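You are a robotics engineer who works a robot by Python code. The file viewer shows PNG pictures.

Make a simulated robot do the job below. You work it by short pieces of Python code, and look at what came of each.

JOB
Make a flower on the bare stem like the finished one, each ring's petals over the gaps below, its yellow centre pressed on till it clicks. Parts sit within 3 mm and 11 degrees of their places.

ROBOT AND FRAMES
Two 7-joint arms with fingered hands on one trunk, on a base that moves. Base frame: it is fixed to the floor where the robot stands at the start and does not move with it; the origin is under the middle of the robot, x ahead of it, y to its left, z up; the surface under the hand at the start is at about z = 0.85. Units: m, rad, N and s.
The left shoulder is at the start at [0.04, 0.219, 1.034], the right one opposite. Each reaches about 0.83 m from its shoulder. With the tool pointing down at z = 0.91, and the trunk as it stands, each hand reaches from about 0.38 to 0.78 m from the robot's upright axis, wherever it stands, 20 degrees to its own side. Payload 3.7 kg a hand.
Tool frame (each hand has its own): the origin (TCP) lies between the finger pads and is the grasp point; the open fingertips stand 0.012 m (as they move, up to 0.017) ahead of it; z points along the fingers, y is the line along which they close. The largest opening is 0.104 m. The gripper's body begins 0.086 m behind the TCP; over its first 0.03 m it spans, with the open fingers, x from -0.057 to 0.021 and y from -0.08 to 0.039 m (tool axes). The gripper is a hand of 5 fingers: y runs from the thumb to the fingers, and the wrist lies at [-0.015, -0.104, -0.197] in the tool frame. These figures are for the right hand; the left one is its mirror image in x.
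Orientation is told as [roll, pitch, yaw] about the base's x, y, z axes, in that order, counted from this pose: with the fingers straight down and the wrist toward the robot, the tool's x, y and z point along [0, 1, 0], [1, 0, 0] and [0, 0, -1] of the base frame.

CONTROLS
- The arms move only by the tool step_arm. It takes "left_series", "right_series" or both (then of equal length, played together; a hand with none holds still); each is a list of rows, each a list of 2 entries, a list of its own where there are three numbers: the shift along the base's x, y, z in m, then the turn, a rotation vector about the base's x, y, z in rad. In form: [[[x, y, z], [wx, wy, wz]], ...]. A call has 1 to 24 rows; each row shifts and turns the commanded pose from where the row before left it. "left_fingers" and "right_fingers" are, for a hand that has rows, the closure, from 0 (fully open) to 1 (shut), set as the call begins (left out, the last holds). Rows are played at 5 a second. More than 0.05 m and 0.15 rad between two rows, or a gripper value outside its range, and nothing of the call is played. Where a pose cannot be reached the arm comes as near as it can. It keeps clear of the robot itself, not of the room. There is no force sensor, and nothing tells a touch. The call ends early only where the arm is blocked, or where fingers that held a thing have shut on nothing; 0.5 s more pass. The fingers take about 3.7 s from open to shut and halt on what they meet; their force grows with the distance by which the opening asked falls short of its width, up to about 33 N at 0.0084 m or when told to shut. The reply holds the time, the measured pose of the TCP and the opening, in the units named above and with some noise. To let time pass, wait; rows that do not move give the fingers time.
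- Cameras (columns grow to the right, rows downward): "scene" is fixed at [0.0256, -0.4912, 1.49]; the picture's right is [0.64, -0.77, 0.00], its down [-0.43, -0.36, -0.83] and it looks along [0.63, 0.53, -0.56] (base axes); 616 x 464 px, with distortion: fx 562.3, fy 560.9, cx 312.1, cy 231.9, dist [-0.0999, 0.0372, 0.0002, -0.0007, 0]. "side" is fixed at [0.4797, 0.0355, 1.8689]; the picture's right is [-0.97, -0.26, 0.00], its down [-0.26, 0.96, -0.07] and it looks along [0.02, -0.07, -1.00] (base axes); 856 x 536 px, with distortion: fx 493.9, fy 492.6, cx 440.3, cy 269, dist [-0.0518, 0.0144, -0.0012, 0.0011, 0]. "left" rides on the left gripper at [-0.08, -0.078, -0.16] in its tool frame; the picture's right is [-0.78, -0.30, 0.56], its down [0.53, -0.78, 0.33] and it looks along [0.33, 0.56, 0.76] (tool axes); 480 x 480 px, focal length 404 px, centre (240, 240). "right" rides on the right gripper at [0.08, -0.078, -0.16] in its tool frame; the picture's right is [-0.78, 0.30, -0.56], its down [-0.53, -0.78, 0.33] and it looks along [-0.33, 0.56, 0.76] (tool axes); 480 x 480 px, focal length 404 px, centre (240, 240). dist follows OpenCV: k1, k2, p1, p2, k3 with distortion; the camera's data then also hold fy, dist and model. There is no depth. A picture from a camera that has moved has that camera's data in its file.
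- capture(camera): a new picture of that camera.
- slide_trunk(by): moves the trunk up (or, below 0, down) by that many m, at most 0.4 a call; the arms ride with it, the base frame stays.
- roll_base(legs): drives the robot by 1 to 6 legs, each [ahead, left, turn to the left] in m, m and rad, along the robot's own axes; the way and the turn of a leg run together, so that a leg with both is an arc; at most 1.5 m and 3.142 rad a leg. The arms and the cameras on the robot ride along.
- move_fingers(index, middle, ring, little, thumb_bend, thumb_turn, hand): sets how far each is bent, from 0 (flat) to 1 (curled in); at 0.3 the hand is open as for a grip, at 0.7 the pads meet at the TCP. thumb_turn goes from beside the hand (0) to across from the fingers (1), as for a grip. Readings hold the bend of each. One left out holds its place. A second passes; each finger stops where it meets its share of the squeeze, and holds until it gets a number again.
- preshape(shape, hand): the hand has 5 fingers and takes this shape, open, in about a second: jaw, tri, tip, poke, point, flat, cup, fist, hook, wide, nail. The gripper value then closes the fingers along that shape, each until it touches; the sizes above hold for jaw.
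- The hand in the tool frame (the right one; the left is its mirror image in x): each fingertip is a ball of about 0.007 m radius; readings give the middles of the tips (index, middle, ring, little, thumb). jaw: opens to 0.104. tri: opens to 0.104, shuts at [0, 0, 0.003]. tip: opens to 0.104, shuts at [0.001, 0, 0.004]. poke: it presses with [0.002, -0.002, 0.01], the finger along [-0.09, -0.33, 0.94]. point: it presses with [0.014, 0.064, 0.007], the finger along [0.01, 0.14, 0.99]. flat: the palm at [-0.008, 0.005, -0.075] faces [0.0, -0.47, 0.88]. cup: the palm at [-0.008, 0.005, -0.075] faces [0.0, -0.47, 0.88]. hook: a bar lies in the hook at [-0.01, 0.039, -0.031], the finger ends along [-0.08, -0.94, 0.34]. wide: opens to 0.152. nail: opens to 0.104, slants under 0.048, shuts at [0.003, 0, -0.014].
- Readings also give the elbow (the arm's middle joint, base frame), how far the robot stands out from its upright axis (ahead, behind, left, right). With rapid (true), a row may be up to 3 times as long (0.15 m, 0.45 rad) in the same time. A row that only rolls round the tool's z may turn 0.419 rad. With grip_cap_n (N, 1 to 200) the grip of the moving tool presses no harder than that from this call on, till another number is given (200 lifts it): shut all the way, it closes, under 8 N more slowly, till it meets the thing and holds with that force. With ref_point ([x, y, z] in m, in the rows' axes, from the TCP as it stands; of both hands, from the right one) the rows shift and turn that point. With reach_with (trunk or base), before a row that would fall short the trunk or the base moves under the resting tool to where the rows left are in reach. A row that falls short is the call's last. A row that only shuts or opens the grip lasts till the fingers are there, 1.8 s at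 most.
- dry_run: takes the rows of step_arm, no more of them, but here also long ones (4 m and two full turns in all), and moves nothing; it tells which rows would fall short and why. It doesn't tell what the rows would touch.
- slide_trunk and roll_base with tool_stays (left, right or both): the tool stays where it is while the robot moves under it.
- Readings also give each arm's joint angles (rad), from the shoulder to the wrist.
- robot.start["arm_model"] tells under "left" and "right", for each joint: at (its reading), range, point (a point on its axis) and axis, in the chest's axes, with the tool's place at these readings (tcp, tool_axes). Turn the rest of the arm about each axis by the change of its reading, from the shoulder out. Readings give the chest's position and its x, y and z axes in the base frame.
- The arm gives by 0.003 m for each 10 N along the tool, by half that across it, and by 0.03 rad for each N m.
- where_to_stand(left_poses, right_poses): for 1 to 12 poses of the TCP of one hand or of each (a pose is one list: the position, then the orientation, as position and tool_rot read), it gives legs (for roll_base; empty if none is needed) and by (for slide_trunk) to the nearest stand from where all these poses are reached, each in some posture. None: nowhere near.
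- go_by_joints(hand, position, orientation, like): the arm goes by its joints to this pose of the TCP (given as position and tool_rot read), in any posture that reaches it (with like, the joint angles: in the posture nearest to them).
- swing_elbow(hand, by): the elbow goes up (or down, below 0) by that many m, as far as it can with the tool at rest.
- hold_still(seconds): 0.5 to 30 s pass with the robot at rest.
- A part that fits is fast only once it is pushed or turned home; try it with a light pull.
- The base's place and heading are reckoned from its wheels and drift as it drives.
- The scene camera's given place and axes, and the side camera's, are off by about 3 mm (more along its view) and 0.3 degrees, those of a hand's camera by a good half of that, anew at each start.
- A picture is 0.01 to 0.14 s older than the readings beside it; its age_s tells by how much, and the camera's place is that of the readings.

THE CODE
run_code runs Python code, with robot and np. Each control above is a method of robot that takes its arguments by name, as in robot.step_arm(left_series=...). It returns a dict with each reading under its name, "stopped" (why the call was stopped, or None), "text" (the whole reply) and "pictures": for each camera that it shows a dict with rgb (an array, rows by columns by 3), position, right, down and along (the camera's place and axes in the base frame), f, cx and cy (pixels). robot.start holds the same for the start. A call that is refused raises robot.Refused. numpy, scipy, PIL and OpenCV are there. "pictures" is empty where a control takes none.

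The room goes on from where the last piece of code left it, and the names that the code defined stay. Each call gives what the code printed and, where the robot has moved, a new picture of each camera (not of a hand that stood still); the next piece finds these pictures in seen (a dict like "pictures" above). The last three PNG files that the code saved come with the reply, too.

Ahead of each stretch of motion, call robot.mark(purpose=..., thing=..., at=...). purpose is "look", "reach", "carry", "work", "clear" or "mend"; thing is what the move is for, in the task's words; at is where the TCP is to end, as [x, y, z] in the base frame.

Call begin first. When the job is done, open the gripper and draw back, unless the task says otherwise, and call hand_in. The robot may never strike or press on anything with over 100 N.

Request:
begin()

```text
The code runs in /workdir/runs/start0.
time_s: 0.0
left_position: [0.477, 0.2935, 1.1174]
left_tool_rot: [0.0, 0.002, 0.001]
left_opening: 0.1036
left_shape: jaw
left_bend: [0.3, 0.3, 0.3, 0.3, 0.3, 0.97]
left_fingertips: [[-0.0065, 0.0581, 0.0033], [0.012, 0.0582, 0.0044], [0.0282, 0.0597, 0.0003], [0.0433, 0.0567, -0.0193], [0.0008, -0.0586, 0.0022]]
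left_joint angles: [1.719, 0.838, -0.752, 1.658, 1.253, -2.011, 0.613]
left_elbow: [0.2593, 0.4452, 1.0812]
right_position: [0.4833, -0.1859, 1.2067]
right_tool_rot: [0.001, 0.001, -0.001]
right_opening: 0.1039
right_shape: jaw
right_bend: [0.3, 0.3, 0.3, 0.3, 0.3, 0.97]
right_fingertips: [[0.0063, 0.0582, 0.0028], [-0.0117, 0.0591, 0.0042], [-0.0279, 0.0587, 0.0003], [-0.0435, 0.0573, -0.0192], [0.0005, -0.0587, 0.0019]]
right_joint angles: [2.096, 0.541, -1.04, 1.354, -1.791, 1.998, -2.403]
right_elbow: [0.2813, -0.3671, 1.1821]
trunk travel left (down, up): [-0.271, 0.2]
robot x, y, heading: [-0.0018, 0.0006, -0.0]
stands out: [0.559, 0.41, 0.525, 0.446]
chest position: [0.0014, -0.0003, 1.0337]
chest axes: [[1.0, 0.0, -0.0017], [0.0, 1.0, -0.0005], [0.0017, 0.0005, 1.0]]
at 0 s; pictures: scene, right, left, side
```

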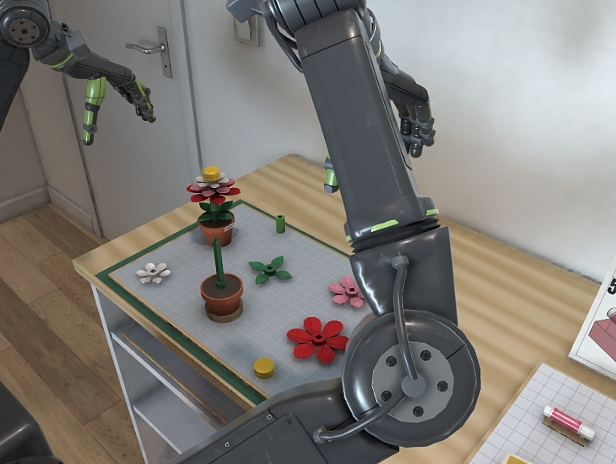

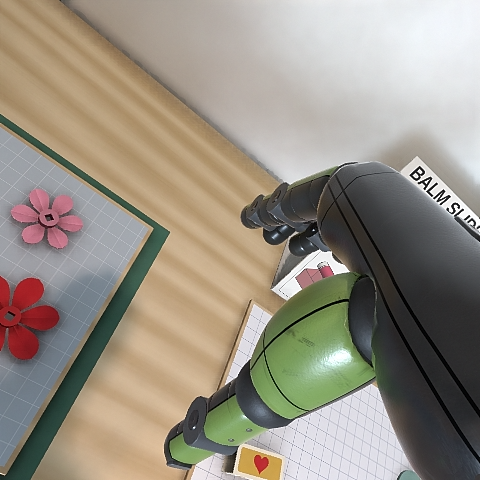

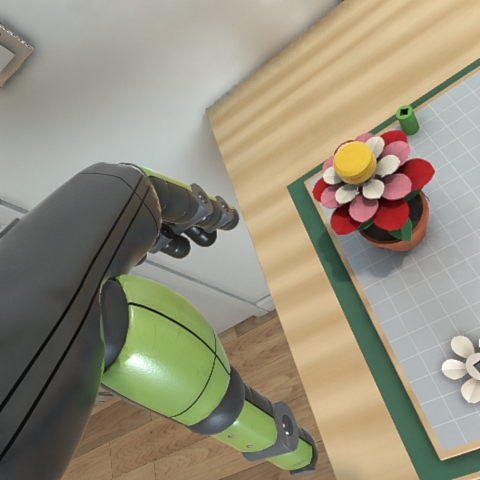

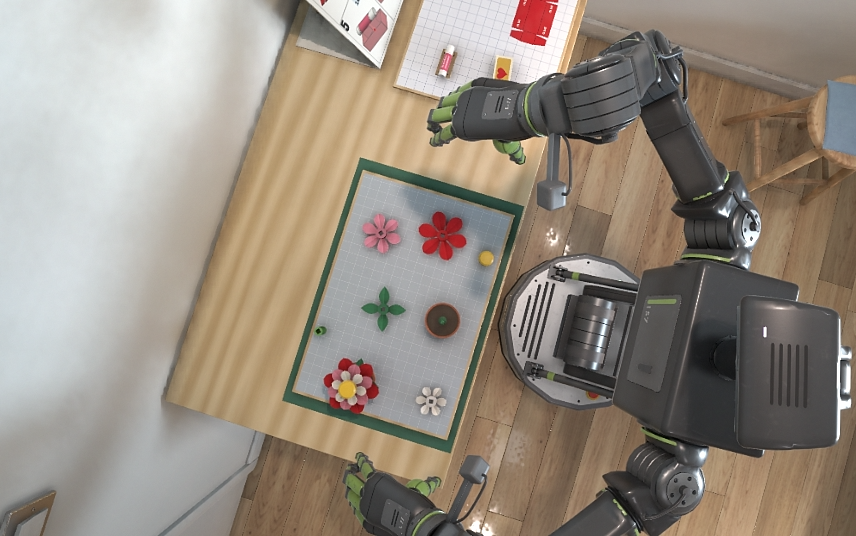

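```python
import cv2, json
from PIL import Image
S=robot.start
print(S.keys())
P=S['pictures']
for k,v in P.items():
    print(k,{kk:(vv if kk!='rgb' else vv.shape) for kk,vv in v.items()})
print(json.dumps(S['arm_model'],default=lambda o:o.tolist()))
def crop(pic,x0,y0,x1,y1,s,name=None):
    a=pic['rgb'] if isinstance(pic,dict) else pic
    c=cv2.resize(np.ascontiguousarray(a[y0:y1,x0:x1]),None,fx=s,fy=s,interpolation=cv2.INTER_CUBIC)
    if name: Image.fromarray(np.clip(c,0,255).astype(np.uint8)).save(name)
    return c
crop(P['scene'],120,150,380,400,4,'a.png')
crop(P['side'],300,190,510,430,4,'b.png')
crop(P['left'],290,90,460,270,6,'c.png')
```

```text
dict_keys(['stopped', 'text', 'time_s', 'left_position', 'left_tool_rot', 'left_opening', 'left_shape', 'left_bend', 'left_fingertips', 'left_joint angles', 'left_elbow', 'right_position', 'right_tool_rot', 'right_opening', 'right_shape', 'right_bend', 'right_fingertips', 'right_joint angles', 'right_elbow', 'trunk travel left (down, up)', 'robot x, y, heading', 'stands out', 'chest position', 'chest axes', 'pictures', 'arm_model'])
scene {'position': array([ 0.0256, -0.4912,  1.49  ]), 'right': array([ 0.6432, -0.7657,  0.    ]), 'down': array([-0.4312, -0.3623, -0.8263]), 'along': array([ 0.6327,  0.5315, -0.5632]), 'f': 562.3, 'cx': 312.1, 'cy': 231.9, 'fy': 560.9, 'dist': array([-0.0999,  0.0372,  0.0002, -0.0007,  0.    ]), 'model': 'radial', 'age_s': 0.059, 'rgb': (464, 616, 3)}
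right {'position': array([ 0.4053, -0.1061,  1.3659]), 'right': array([ 0.2961, -0.7762,  0.5566]), 'down': array([-0.7777, -0.5343, -0.3313]), 'along': array([ 0.5546, -0.3348, -0.7618]), 'f': 403.8, 'cx': 240.0, 'cy': 240.0, 'age_s': 0.029, 'rgb': (480, 480, 3)}
left {'position': array([0.3987, 0.2138, 1.2768]), 'right': array([-0.2965, -0.7759, -0.5568]), 'down': array([-0.7765,  0.5352, -0.3324]), 'along': array([ 0.556 ,  0.3339, -0.7612]), 'f': 403.8, 'cx': 240.0, 'cy': 240.0, 'age_s': 0.033, 'rgb': (480, 480, 3)}
side {'position': array([0.4797, 0.0355, 1.8689]), 'right': array([-0.9667, -0.2558,  0.    ]), 'down': array([-0.2552,  0.9644, -0.07  ]), 'along': array([ 0.0179, -0.0677, -0.9975]), 'f': 493.9, 'cx': 440.3, 'cy': 269.0, 'fy': 492.6, 'dist': array([-0.0518,  0.0144, -0.0012,  0.0011,  0.    ]), 'model': 'radial', 'age_s': 0.104, 'rgb': (536, 856, 3)}
{"left": {"at": [1.7195, 0.83741, -0.75171, 1.65876, 1.25245, -2.01114, 0.61331], "range": [[-1.15192, 2.96706], [-0.40143, 2.56563], [-2.56563, 2.56563], [0.03491, 2.51327], [-2.86234, 2.86234], [-2.00713, 2.00713], [-3.00197, 3.00197]], "point": [[0.0383, 0.1501, 0.0007], [0.0383, 0.2186, 0.0008], [0.1013, 0.2893, 0.0104], [0.2561, 0.4451, 0.0487], [0.3011, 0.4102, 0.1257], [0.3673, 0.3065, 0.2823], [0.4005, 0.3065, 0.2384]], "axis": [[0.0, -1.0, -0.0005], [-0.1498, -0.0005, 0.9887], [-0.6619, -0.7428, -0.1007], [0.6389, -0.4887, -0.5941], [-0.3324, 0.5211, -0.7861], [-0.459, -0.8175, -0.3478], [-0.6036, -0.0004, 0.7973]], "slides": [false, false, false, false, false, false, false], "tcp": [0.4722, 0.2916, 0.0852], "tool_axes": [[0.0001, 1.0, 0.0005], [1.0, -0.0001, 0.0022], [0.0022, 0.0005, -1.0]]}, "right": {"at": [2.09579, 0.54105, -1.04074, 1.35438, -1.79001, 1.9991, -2.40402], "range": [[-1.15192, 2.96706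], [-0.40143, 2.56563], [-2.56563, 2.56563], [0.03491, 2.51327], [-2.86234, 2.86234], [-2.00713, 2.00713], [-3.00197, 3.00197]], "point": [[0.0383, -0.1512, 0.0006], [0.0383, -0.2197, 0.0005], [0.1088, -0.2687, 0.0415], [0.2759, -0.3684, 0.1503], [0.3167, -0.3243, 0.225], [0.3736, -0.2026, 0.3719], [0.4068, -0.2026, 0.3281]], "axis": [[0.0, -1.0, -0.0005], [0.5026, 0.0005, -0.8645], [0.741, -0.5153, 0.4305], [-0.6587, -0.4337, 0.6148], [0.2861, 0.6114, 0.7378], [-0.536, 0.7404, -0.4056], [0.6037, 0.0003, -0.7972]], "slides": [false, false, false, false, false, false, false], "tcp": [0.4786, -0.1875, 0.1749], "tool_axes": [[0.0002, 1.0, 0.0005], [1.0, -0.0002, 0.0024], [0.0024, 0.0005, -1.0]]}}
at 0 s; pictures: a.png, b.png, c.png
```

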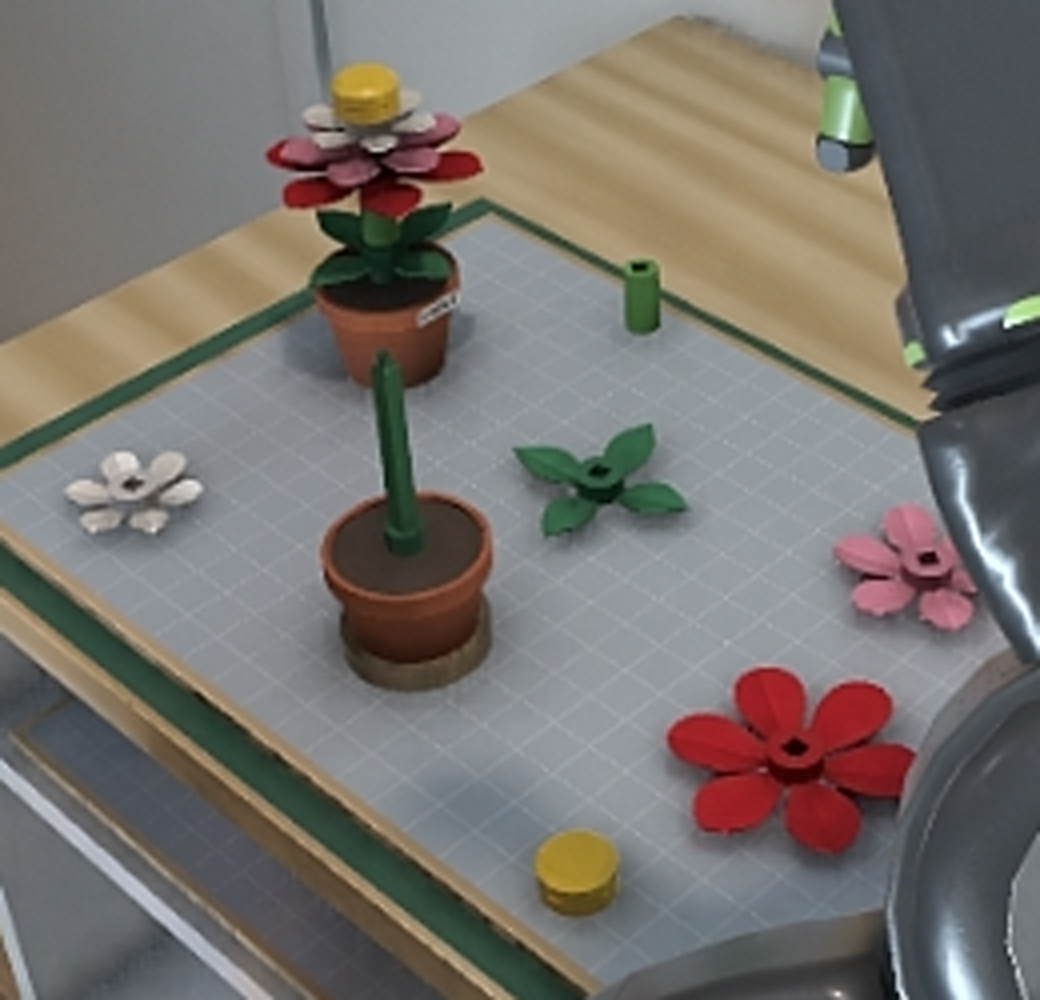

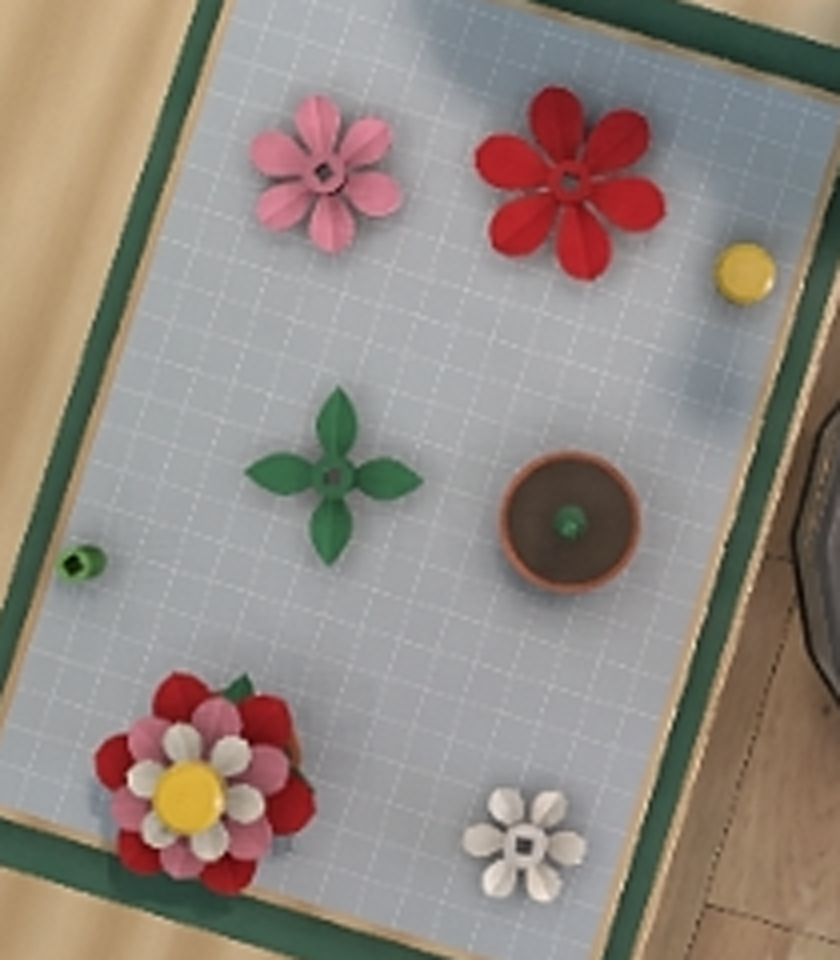

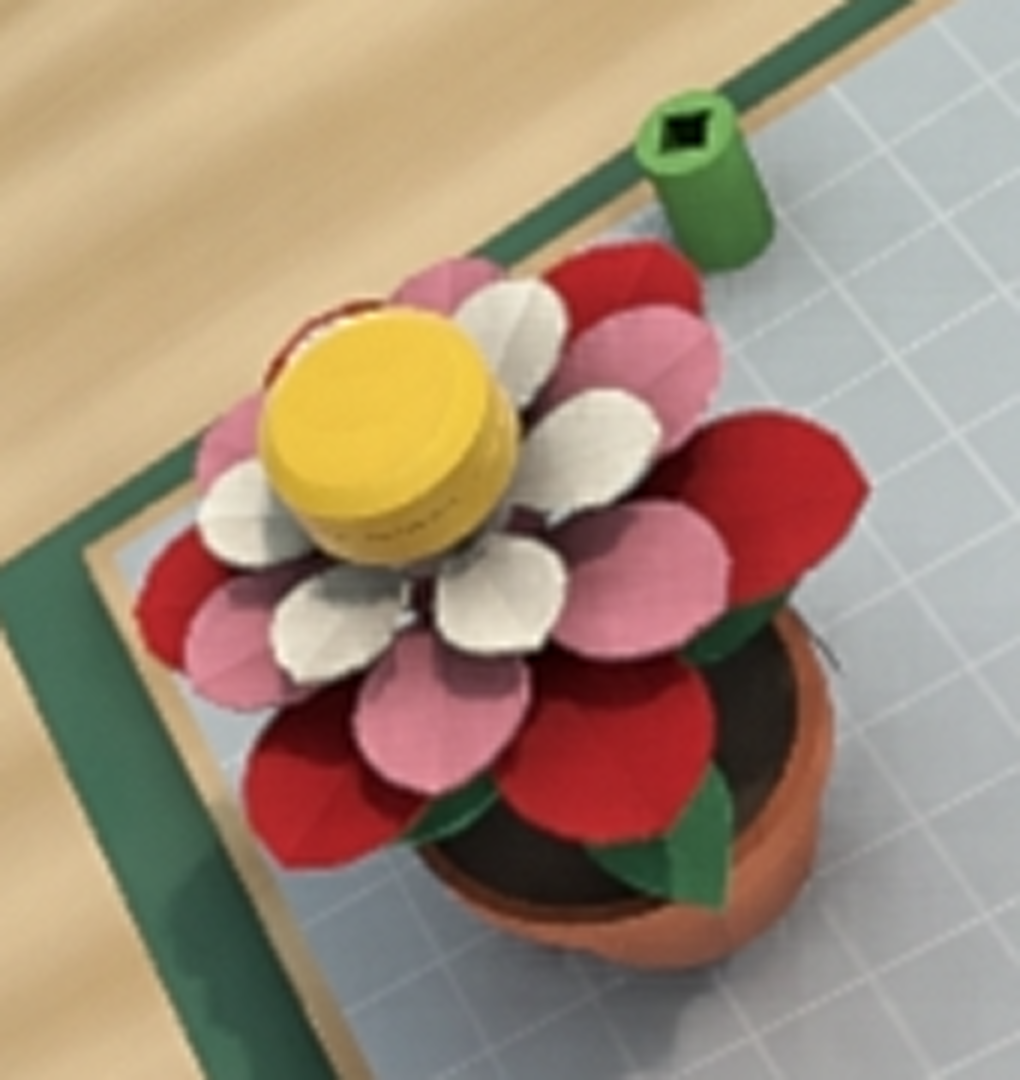

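```python
def avgcap(cam,n=12):
    ims=[];ps=[]
    for i in range(n):
        r=robot.capture(camera=cam); p=r['pictures'][cam]; ims.append(p['rgb'].astype(np.float32)); ps.append(p)
    q=dict(ps[-1]); q['rgb']=np.mean(ims,0); q['all']=ims
    for k in ['position','right','down','along']:
        q[k]=np.mean([p[k] for p in ps],0)
    q['r']=r
    return q
A={c:avgcap(c,12) for c in ['scene','side','left','right']}
for c in A: print(c,np.std(A[c]['all'],0).mean(),A[c]['position'])
print(A['right']['r']['text'])
crop(A['scene'],175,155,255,255,11,'a.png')
crop(A['scene'],190,230,255,330,11,'b.png')
crop(A['side'],420,298,466,344,20,'c.png')
```

```text
scene 0.71639746 [ 0.0256 -0.4912  1.49  ]
side 0.7588736 [0.4797 0.0355 1.8689]
left 6.0901585 [0.3987 0.2138 1.2768]
right 6.36749 [ 0.4053 -0.1061  1.3659]
taken
at 0 s; pictures: a.png, b.png, c.png
```

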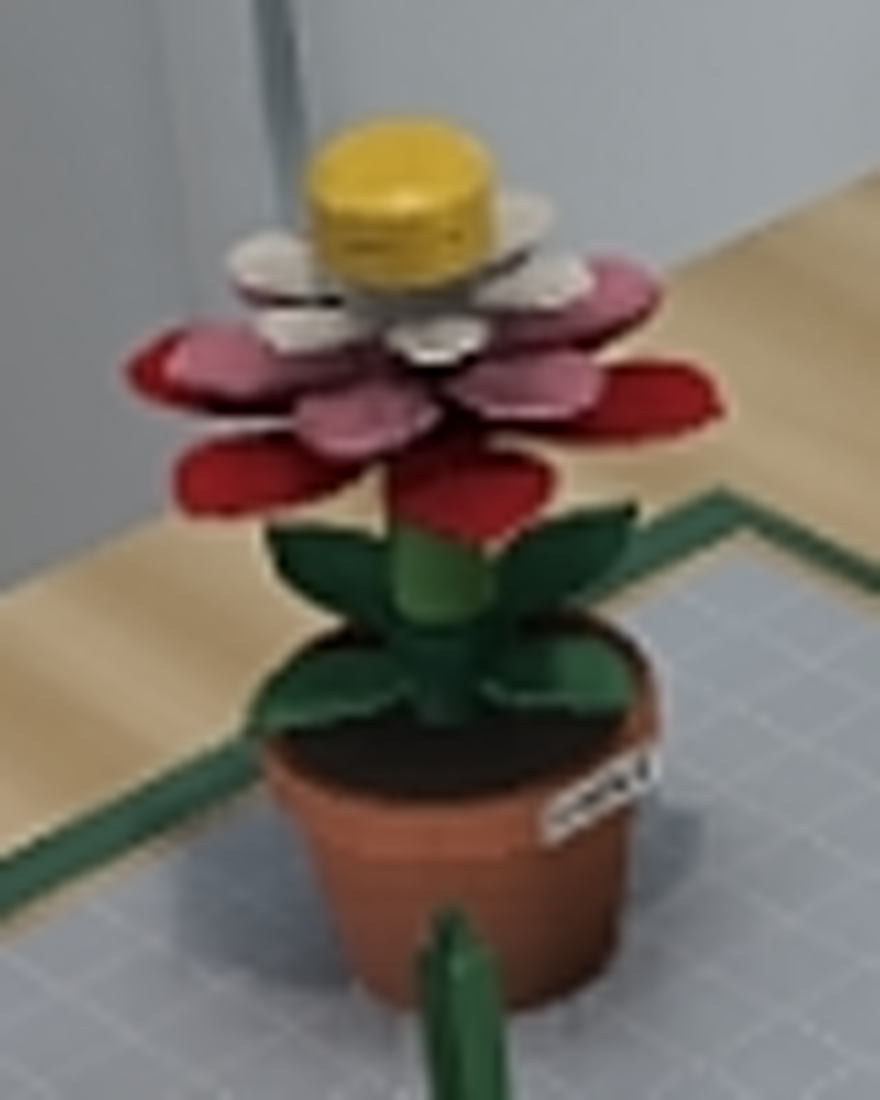

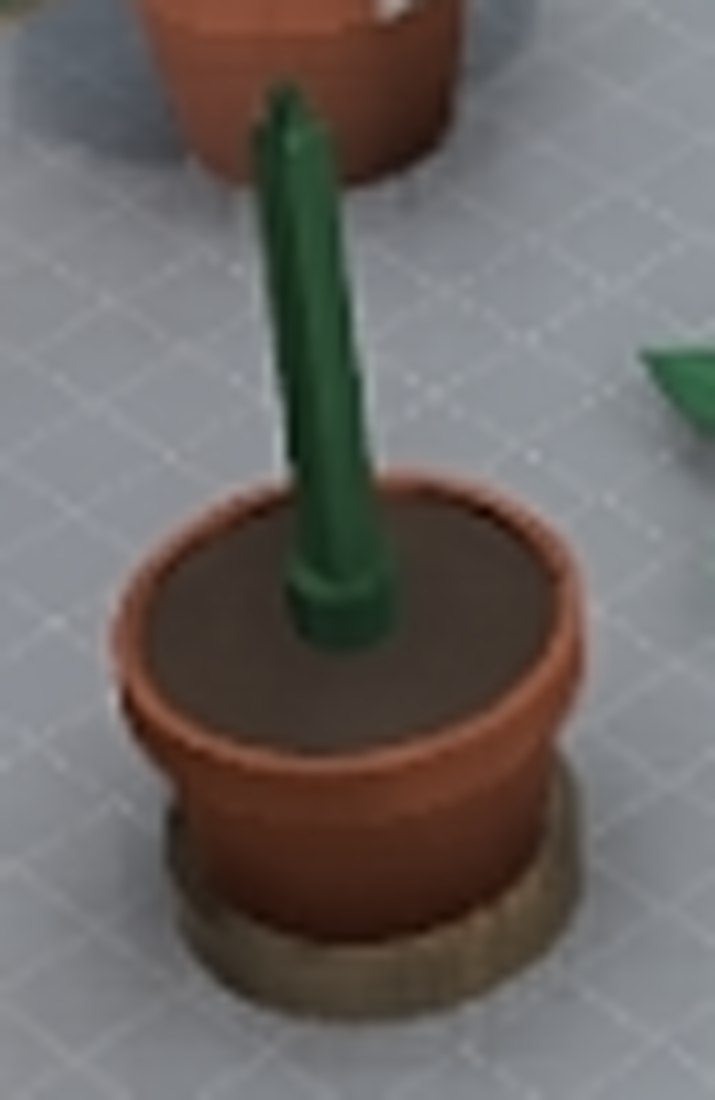

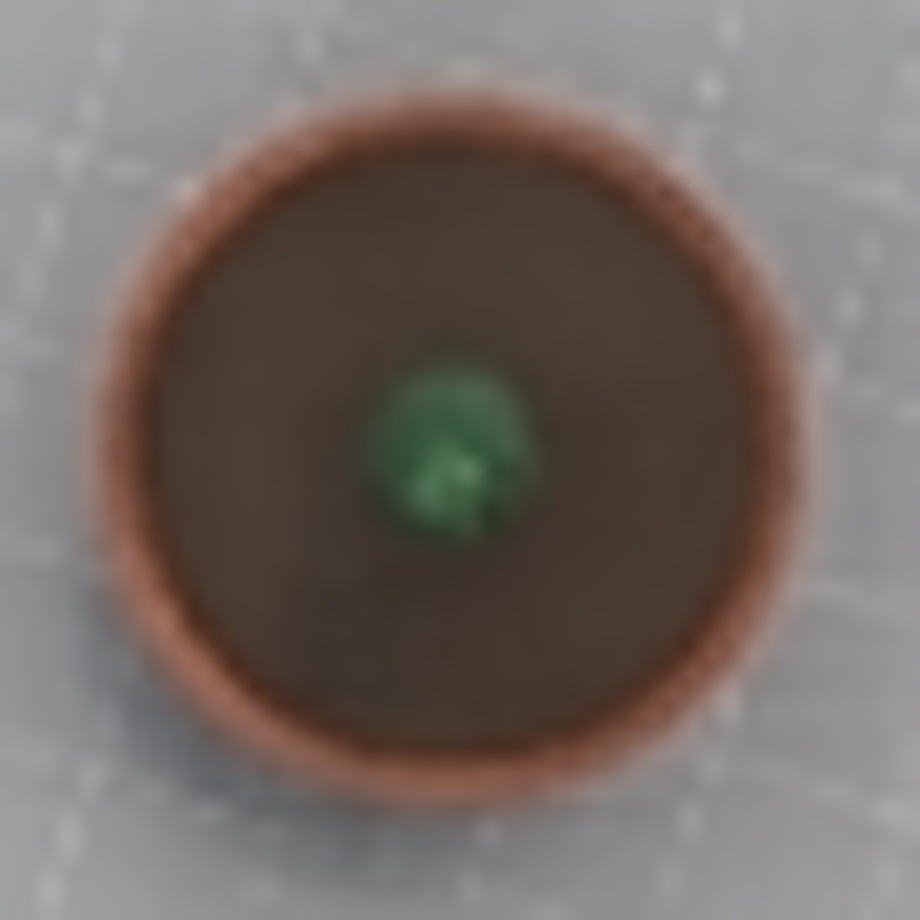

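```python
from scipy.spatial.transform import Rotation as Rot
from scipy.optimize import least_squares
np.set_printoptions(precision=4,suppress=True,linewidth=160)
def camR(c):
    M=np.array([c['right'],c['down'],c['along']],float); U,_,Vt=np.linalg.svd(M); return U@Vt
def proj(c,X):
    X=np.asarray(X,float); Y=(X-c['position'])@camR(c).T
    x=Y[...,0]/Y[...,2]; y=Y[...,1]/Y[...,2]
    if 'dist' in c:
        k1,k2,p1,p2,k3=c['dist']; r2=x*x+y*y; g=1+k1*r2+k2*r2**2+k3*r2**3
        x,y=x*g+2*p1*x*y+p2*(r2+2*x*x), y*g+p1*(r2+2*y*y)+2*p2*x*y
    return np.stack([c['f']*x+c['cx'],c.get('fy',c['f'])*y+c['cy']],-1)
def ray(c,uv):
    uv=np.asarray(uv,float)
    xd=(uv[...,0]-c['cx'])/c['f']; yd=(uv[...,1]-c['cy'])/c.get('fy',c['f']); x,y=xd,yd
    if 'dist' in c:
        k1,k2,p1,p2,k3=c['dist']
        for i in range(20):
            r2=x*x+y*y; g=1+k1*r2+k2*r2**2+k3*r2**3
            x,y=(xd-2*p1*x*y-p2*(r2+2*x*x))/g,(yd-p1*(r2+2*y*y)-2*p2*x*y)/g
    d=np.stack([x,y,np.ones_like(x)],-1)@camR(c); return d/np.linalg.norm(d,axis=-1,keepdims=True)
def onz(c,uv,z):
    d=ray(c,uv); t=(z-c['position'][2])/d[...,2]; return c['position']+d*np.asarray(t)[...,None]
def tri(obs):
    M=np.zeros((3,3));b=np.zeros(3)
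    for c,uv in obs:
        d=ray(c,uv); Q=np.eye(3)-np.outer(d,d); M+=Q; b+=Q@c['position']
    X=np.linalg.solve(M,b); return X,[np.round(proj(c,X)-uv,2) for c,uv in obs]
sc,sd,lf,rt=A['scene'],A['side'],A['left'],A['right']
def a4(x,y): return np.array([120+x/4,150+y/4])
def b4(x,y): return np.array([300+x/4,190+y/4])
pts={'tip':[(sc,(190+285/11,230+88/11)),(sd,(420+460/20,298+475/20))],
'leaf':[(sc,a4(598,470)),(sd,b4(333,477))],
'spacer':[(sc,a4(641,266)),(sd,b4(73,565)),(lf,(290+686/6,90+131/6))],
'red':[(sc,a4(795,746)),(sd,b4(570,182)),(rt,(10,316))],
'pink':[(sc,a4(928,557)),(sd,b4(323,172)),(rt,(48.5,217))],
'white':[(sc,a4(133,484)),(sd,b4(524,846))],
'cap':[(sc,a4(577,862)),(sd,b4(746,273))],
'samplecap':[(sc,a4(366,84)),(sd,b4(188,799)),(lf,(290+375/6,90+410/6))],
'matcorner':[(sc,a4(485,199)),(sd,(283,401)),(lf,(287,187))],
'matcorner2':[(sd,(360,157.5)),(rt,(170,231))],
'potrim':[(sc,(190+349/11,230+620/11)),(sd,(420+452/20,298+447/20))],
}
for k,o in pts.items(): print(k,*tri(o))
def ortho(c,ctr,z,half,res,gam=1):
    n=int(2*half/res); g=(np.arange(n)+.5)*res-half
    # picture up=+x, left=+y
    Xx=ctr[0]-g[:,None]+0*g[None,:]; Yy=ctr[1]-g[None,:]+0*g[:,None]
    uv=proj(c,np.stack([Xx,Yy,np.full_like(Xx,z)],-1)).astype(np.float32)-.5
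    im=cv2.remap(c['rgb'].astype(np.float32),uv[...,0],uv[...,1],cv2.INTER_CUBIC)
    return 255*(np.clip(im,0,255)/255)**gam
def save(a,n): Image.fromarray(np.clip(a,0,255).astype(np.uint8)).save(n)
crop(rt,0,180,100,370,6,'a.png'); crop(lf,430,325,480,415,10,'b.png')
```

```text
tip [0.4657 0.0661 1.005 ] [array([ 1.16, -0.09]), array([0.59, 0.82])]
leaf [0.5866 0.0773 0.8709] [array([ 1.  , -0.13]), array([0.49, 0.75])]
spacer [0.695  0.1498 0.896 ] [array([1.02, 0.07]), array([1.4 , 0.28]), array([-2.24, -0.24])]
red [ 0.5095 -0.1006  0.8706] [array([1.25, 0.15]), array([ 0.75, -0.29]), array([-2.15, -1.32])]
pink [ 0.6319 -0.0727  0.8711] [array([1.02, 0.35]), array([0.92, 0.08]), array([-0.93, -1.76])]
white [0.4461 0.2312 0.869 ] [array([ 1.05, -0.04]), array([0.57, 0.73])]
cap [ 0.412  -0.0768  0.8709] [array([ 0.57, -0.07]), array([0.23, 0.34])]
samplecap [0.594  0.2189 1.0149] [array([ 1.31, -0.15]), array([ 1.51, -0.08]), array([-2.95,  0.92])]
matcorner [0.7383 0.31   0.8523] [array([0.42, 0.13]), array([ 0.82, -0.5 ]), array([-1.71,  0.21])]
matcorner2 [ 0.7234 -0.2205  0.8456] [array([ 0.05, -0.33]), array([-0.43, -0.17])]
potrim [0.466  0.0667 0.9094] [array([ 0.91, -0.08]), array([0.44, 0.61])]
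at 0 s; pictures: a.png, b.png
```

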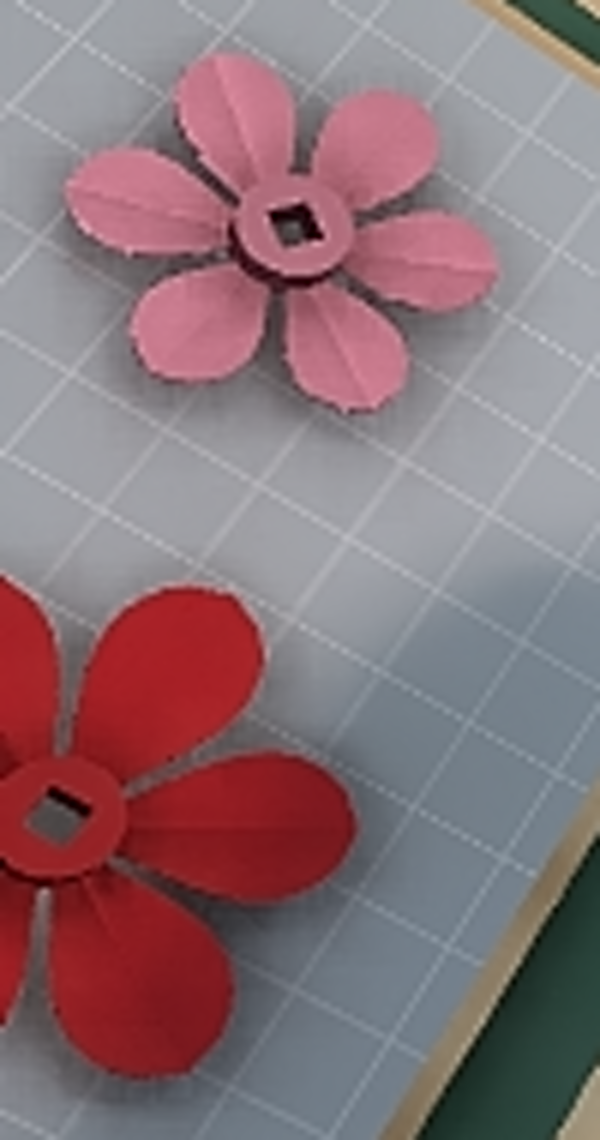

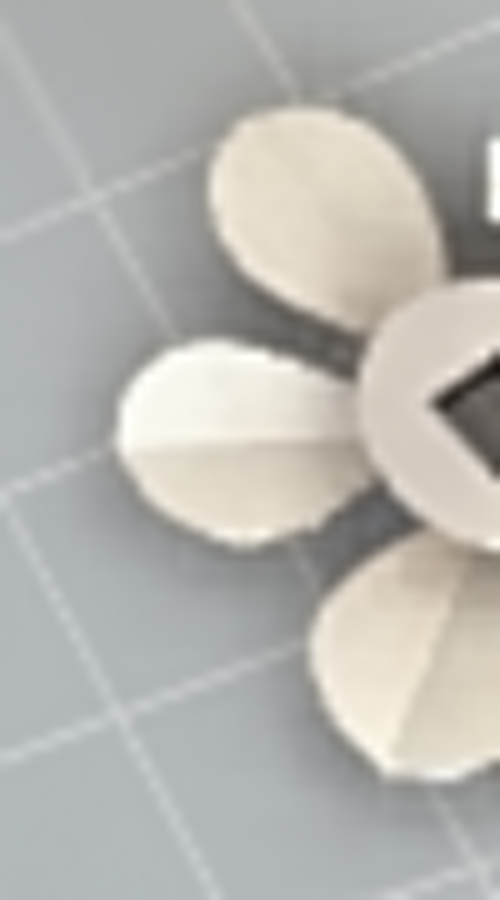

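```python
ims=[ortho(c,(0.56,0.045),0.852,0.29,0.0008) for c in (sc,sd,lf,rt)]
save(np.vstack([np.hstack(ims[:2]),np.hstack(ims[2:])]),'a.png')
```

```text
at 0 s; pictures: a.png
```

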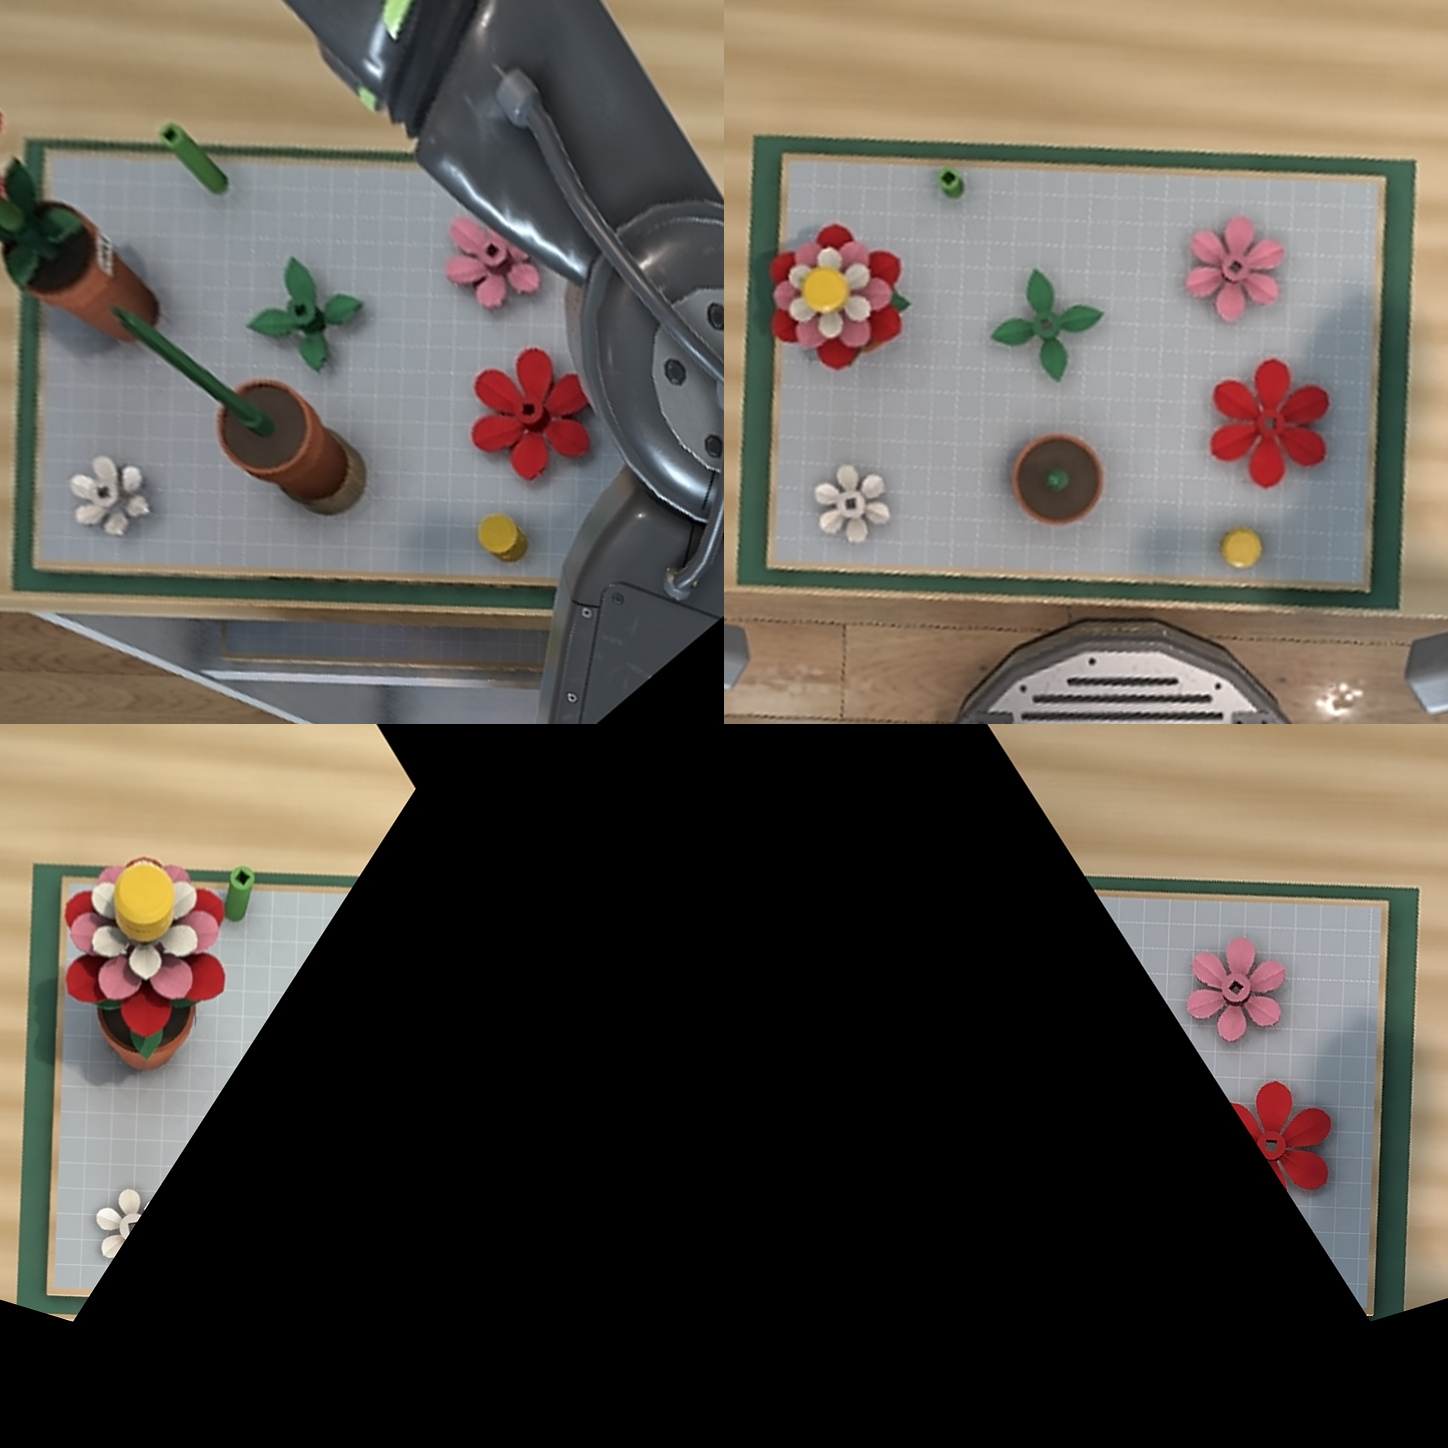

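```python
from scipy import ndimage as ndi
def ridge(c):
    im=c['rgb'].astype(np.float32); g=im.mean(2)
    sat=(im.max(2)-im.min(2))/(im.max(2)+1)
    ok=(sat<0.3)&(im[...,2]>=im[...,0]*0.99)&(g>70)
    ok=ndi.binary_erosion(ok,iterations=3)
    r=ndi.gaussian_filter(g,0.7)-ndi.gaussian_filter(g,2.0)
    return np.clip(r,-8,8),ok
def gridfit0(c,z):
    r,ok=ridge(c); vv,uu=np.nonzero(ok); X=onz(c,np.stack([uu+.5,vv+.5],-1),z)
    th0=np.radians(-2.1); ca,sa=np.cos(th0),np.sin(th0)
    a=(X[:,0]-.553)*ca+(X[:,1]-.053)*sa; b=-(X[:,0]-.553)*sa+(X[:,1]-.053)*ca
    m=(abs(a)<.15)&(abs(b)<.225); X=X[m]; w=r[vv,uu][m]; out=[]
    for ax in (0,1):
        best=(0,)
        for th in np.radians(np.arange(-3.2,-1,.1)):
            d=(X[:,:2]-[.553,.053])@np.array([np.cos(th+ax*np.pi/2),np.sin(th+ax*np.pi/2)])
            for s in np.arange(.018,.022,.00005):
                F=np.sum(w*np.exp(2j*np.pi*d/s))
                if abs(F)>best[0]: best=(abs(F),np.degrees(th),s,np.angle(F)/2/np.pi*s, d.mean())
        out.append(np.round(best,5))
    return out
for n,c in A.items(): print(n,[list(o) for o in gridfit0(c,.857)])
save(ortho(sd,(0.553,0.053),0.857,0.26,0.0004),'a.png')
```

```text
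scene [[np.float64(4993.46607), np.float64(-2.2), np.float64(0.02015), np.float64(-0.00275), np.float64(-0.01897)], [np.float64(5501.90671), np.float64(-1.7), np.float64(0.0202), np.float64(-0.00288), np.float64(-0.00779)]]
side [[np.float64(6653.01569), np.float64(-2.1), np.float64(0.02005), np.float64(-0.0012), np.float64(0.00199)], [np.float64(6159.85143), np.float64(-2.2), np.float64(0.0201), np.float64(-0.0064), np.float64(0.00192)]]
left [[np.float64(2372.58683), np.float64(-1.2), np.float64(0.0198), np.float64(-0.00112), np.float64(-0.00206)], [np.float64(1324.58625), np.float64(-1.2), np.float64(0.0205), np.float64(0.00752), np.float64(0.15052)]]
right [[np.float64(2147.6755), np.float64(-2.1), np.float64(0.0197), np.float64(-0.00142), np.float64(0.0437)], [np.float64(1680.62748), np.float64(-2.3), np.float64(0.02005), np.float64(-0.00903), np.float64(-0.1647)]]
at 0 s; pictures: a.png
```

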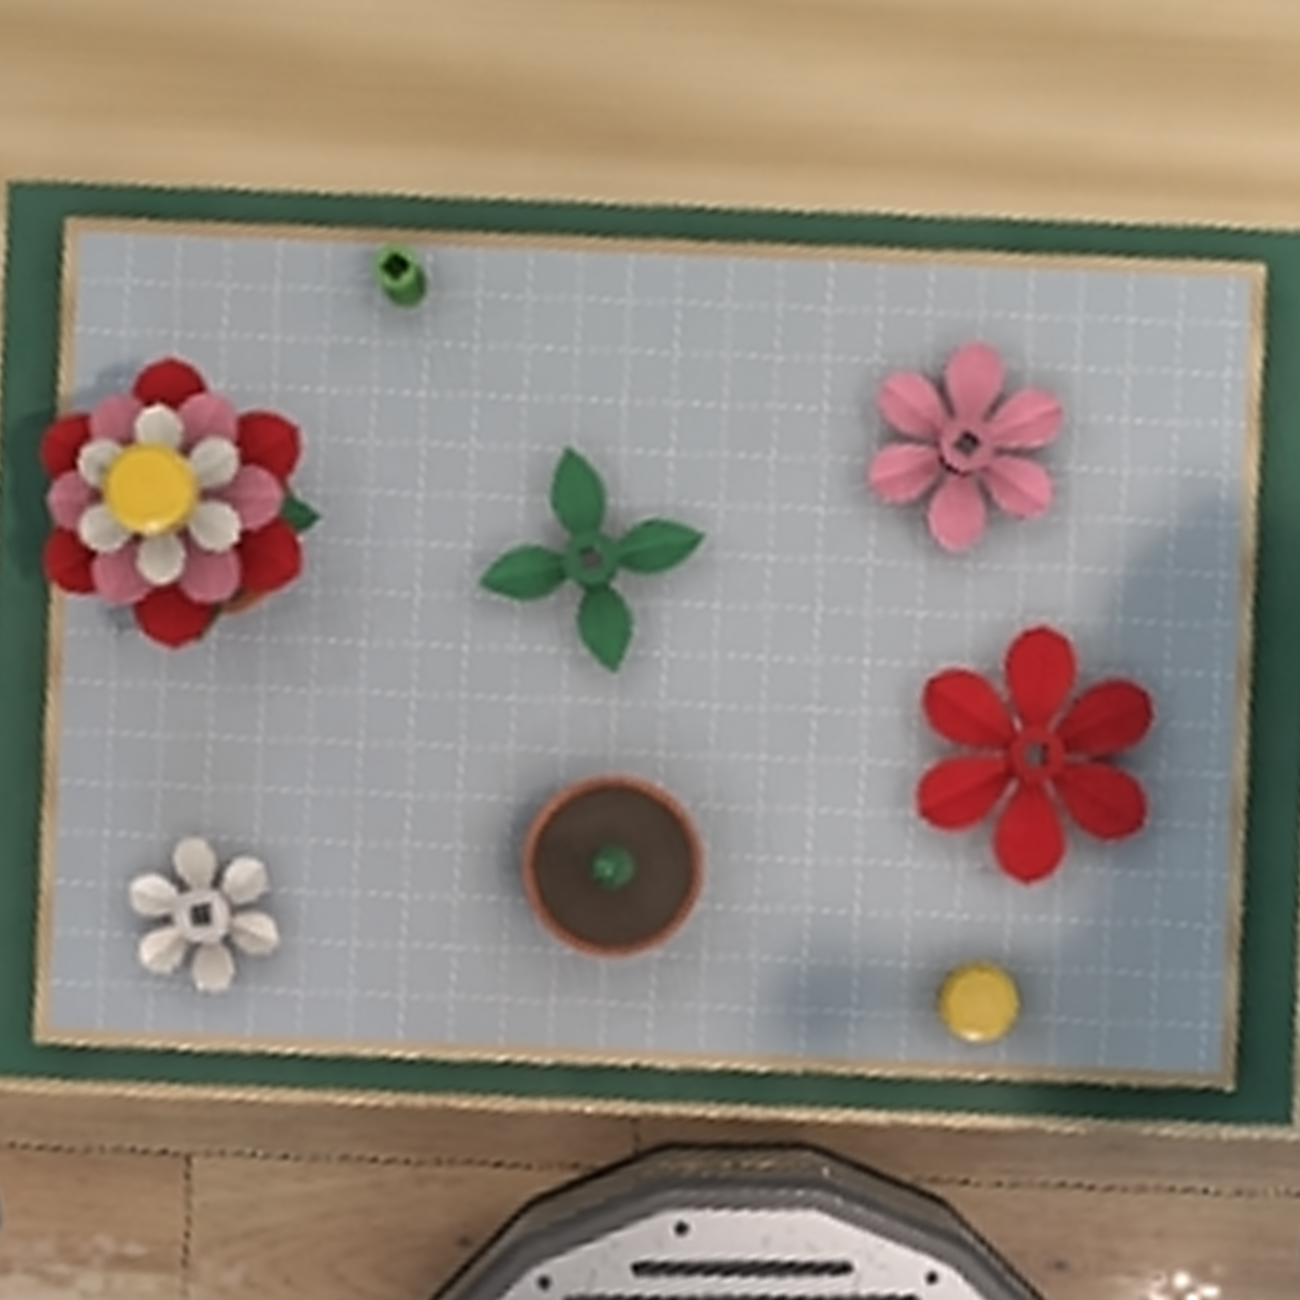

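```python
G0=np.array([0.5516,0.0460,0.858]); GT=np.radians(-2.1); GR=Rot.from_euler('z',GT).as_matrix(); GS=0.02
def adj(c,p):
    q=dict(c); R=camR(c)@Rot.from_rotvec(p[3:6]).as_matrix().T
    q['position']=c['position']+p[:3]; q['right'],q['down'],q['along']=R; return q
def gridobs(c,win,r=None,ok=None):
    if r is None: r,ok=ridge(c)
    H,W=ok.shape; obs=[]
    offs=np.linspace(-win,win,41); ts=np.linspace(-.007,.007,21)
    for ax in (0,1):
        for i in (range(-7,8) if ax==0 else range(-11,12)):
            for j in (range(-11,11) if ax==0 else range(-7,7)):
                L=np.zeros((41,21,3)); L[...,ax]=i*GS+offs[:,None]; L[...,1-ax]=(j+.5)*GS+ts[None,:]
                X=L@GR.T+G0
                if ((X[20,10]-c['position'])@c['along'])<0.05: continue
                uv=proj(c,X)-.5
                if uv.min()<2 or uv[...,0].max()>W-3 or uv[...,1].max()>H-3: continue
                if ok[uv[...,1].round().astype(int),uv[...,0].round().astype(int)].mean()<.97: continue
                pr=ndi.map_coordinates(r,[uv[...,1],uv[...,0]],order=1).mean(1); k=pr.argmax()
                if k<2 or k>38 or pr[k]<0.7: continue
                w=np.clip(pr-0.4*pr[k],0,None); lab,_=ndi.label(w>0); w=w*(lab==lab[k])
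                o=(w*offs).sum()/w.sum()
                l=L[20,10].copy(); l[ax]+=o
                scale=np.linalg.norm(uv[-1,10]-uv[0,10])/(2*win)
                obs.append([*proj(c,l@GR.T+G0),ax,i*GS,scale])
    return np.array(obs)
def gridres(c,obs):
    L=(onz(c,obs[:,:2],G0[2])-G0)@GR
    return (np.where(obs[:,2]==0,L[:,0],L[:,1])-obs[:,3])*obs[:,4]
def gridcal(c,p0=None,sp=.004,sr=.008,wins=(.008,.003,.002),verbose=True):
    p=np.zeros(6) if p0 is None else p0.copy(); r,ok=ridge(c)
    for win in wins:
        obs=gridobs(adj(c,p),win,r,ok)
        s=least_squares(lambda p:np.r_[gridres(adj(c,p),obs)/.15,p[:3]/sp,p[3:]/sr],p,loss='soft_l1',x_scale=.001); p=s.x
    q=adj(c,p); q['p']=p; q['obs']=obs; q['raw']=c
    if verbose: print('n',len(obs),'med',np.median(abs(gridres(q,obs))).round(3),'dp mm',(p[:3]*1e3).round(2),'dr deg',np.degrees(p[3:]).round(3),'sd',(np.sqrt(np.diag(np.linalg.inv(s.jac.T@s.jac)))[:3]*1e3).round(2))
    return q
SC,SD,LF,RT=[gridcal(c) for c in (sc,sd,lf,rt)]
mp={id(sc):SC,id(sd):SD,id(lf):LF,id(rt):RT}
W={}
for k,o in pts.items():
    W[k],e=tri([(mp[id(c)],uv) for c,uv in o]); print(k,W[k],e)
```

```text
n 289 med 0.05 dp mm [4.56 5.02 0.67] dr deg [-0.243  0.194 -0.26 ] sd [0.3  0.33 0.49]
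n 363 med 0.062 dp mm [ 0.73  1.96 -2.57] dr deg [-0.153  0.02   0.068] sd [1.73 1.44 0.25]
n 54 med 0.045 dp mm [ 2.63  0.48 -0.89] dr deg [ 0.145 -0.016  0.07 ] sd [0.98 1.3  0.61]
n 87 med 0.018 dp mm [1.57 2.62 1.54] dr deg [ 0.009 -0.003  0.024] sd [1.09 0.82 0.65]
tip [0.4673 0.0647 1.0048] [array([ 0.15, -0.01]), array([0.07, 0.1 ])]
leaf [0.5879 0.0756 0.87  ] [array([ 0.13, -0.02]), array([0.06, 0.1 ])]
spacer [0.698  0.1497 0.8927] [array([-0.  ,  0.09]), array([0.07, 0.05]), array([-0.16, -0.23])]
red [ 0.5112 -0.1002  0.8701] [array([0.12, 0.  ]), array([ 0.04, -0.03]), array([-0.23, -0.06])]
pink [ 0.6339 -0.0724  0.8698] [array([-0.12,  0.03]), array([0.06, 0.24]), array([ 0.64, -0.01])]
white [0.4478 0.2287 0.869 ] [array([-0.04,  0.  ]), array([-0.02, -0.03])]
cap [ 0.4134 -0.0779  0.872 ] [array([-0.08,  0.01]), array([-0.03, -0.05])]
samplecap [0.5967 0.2187 1.0124] [array([-0.  , -0.19]), array([ 0.04, -0.41]), array([-0.41,  0.77])]
matcorner [0.7415 0.3101 0.8485] [array([-0.86, -0.03]), array([-0.66, -0.68]), array([0.4 , 0.14])]
matcorner2 [ 0.7217 -0.2175  0.8531] [array([-0.03,  0.19]), array([0.25, 0.1 ])]
potrim [0.4675 0.0651 0.9095] [array([-0.,  0.]), array([-0., -0.])]
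at 0 s; pictures: none, as the robot has not moved
```

```python
rows=[]
for k,cs in [('leaf',(SC,SD,SD)),('spacer',(SC,SD,LF)),('red',(SC,SD,RT)),('pink',(SC,SD,RT)),('white',(SC,SD,LF))]:
    rows.append(np.vstack([ortho(c,W[k],W[k][2],0.016,0.0001,0.75) for c in cs]))
save(np.hstack(rows),'a.png')
save(np.vstack([np.hstack([ortho(RT,W['red'],.870,.06,.0002,.75),ortho(RT,W['pink'],.870,.06,.0002,.9)]),np.hstack([ortho(SD,W['leaf'],.870,.06,.0002,.75),ortho(SD,W['white'],.870,.06,.0002,1)])]),'b.png')
c1=crop(SC,240,245,300,295,10); c2=crop(SC,282,312,354,372,10*60/72); c3=crop(SC,128,250,182,295,10*60/54); c4=crop(SC,320,268,374,313,10*60/54)
save(255*(np.clip(np.vstack([np.hstack([c1,c2]),np.hstack([c3,c4])]),0,255)/255)**.7,'c.png')
```

```text
at 0 s; pictures: a.png, b.png, c.png
```

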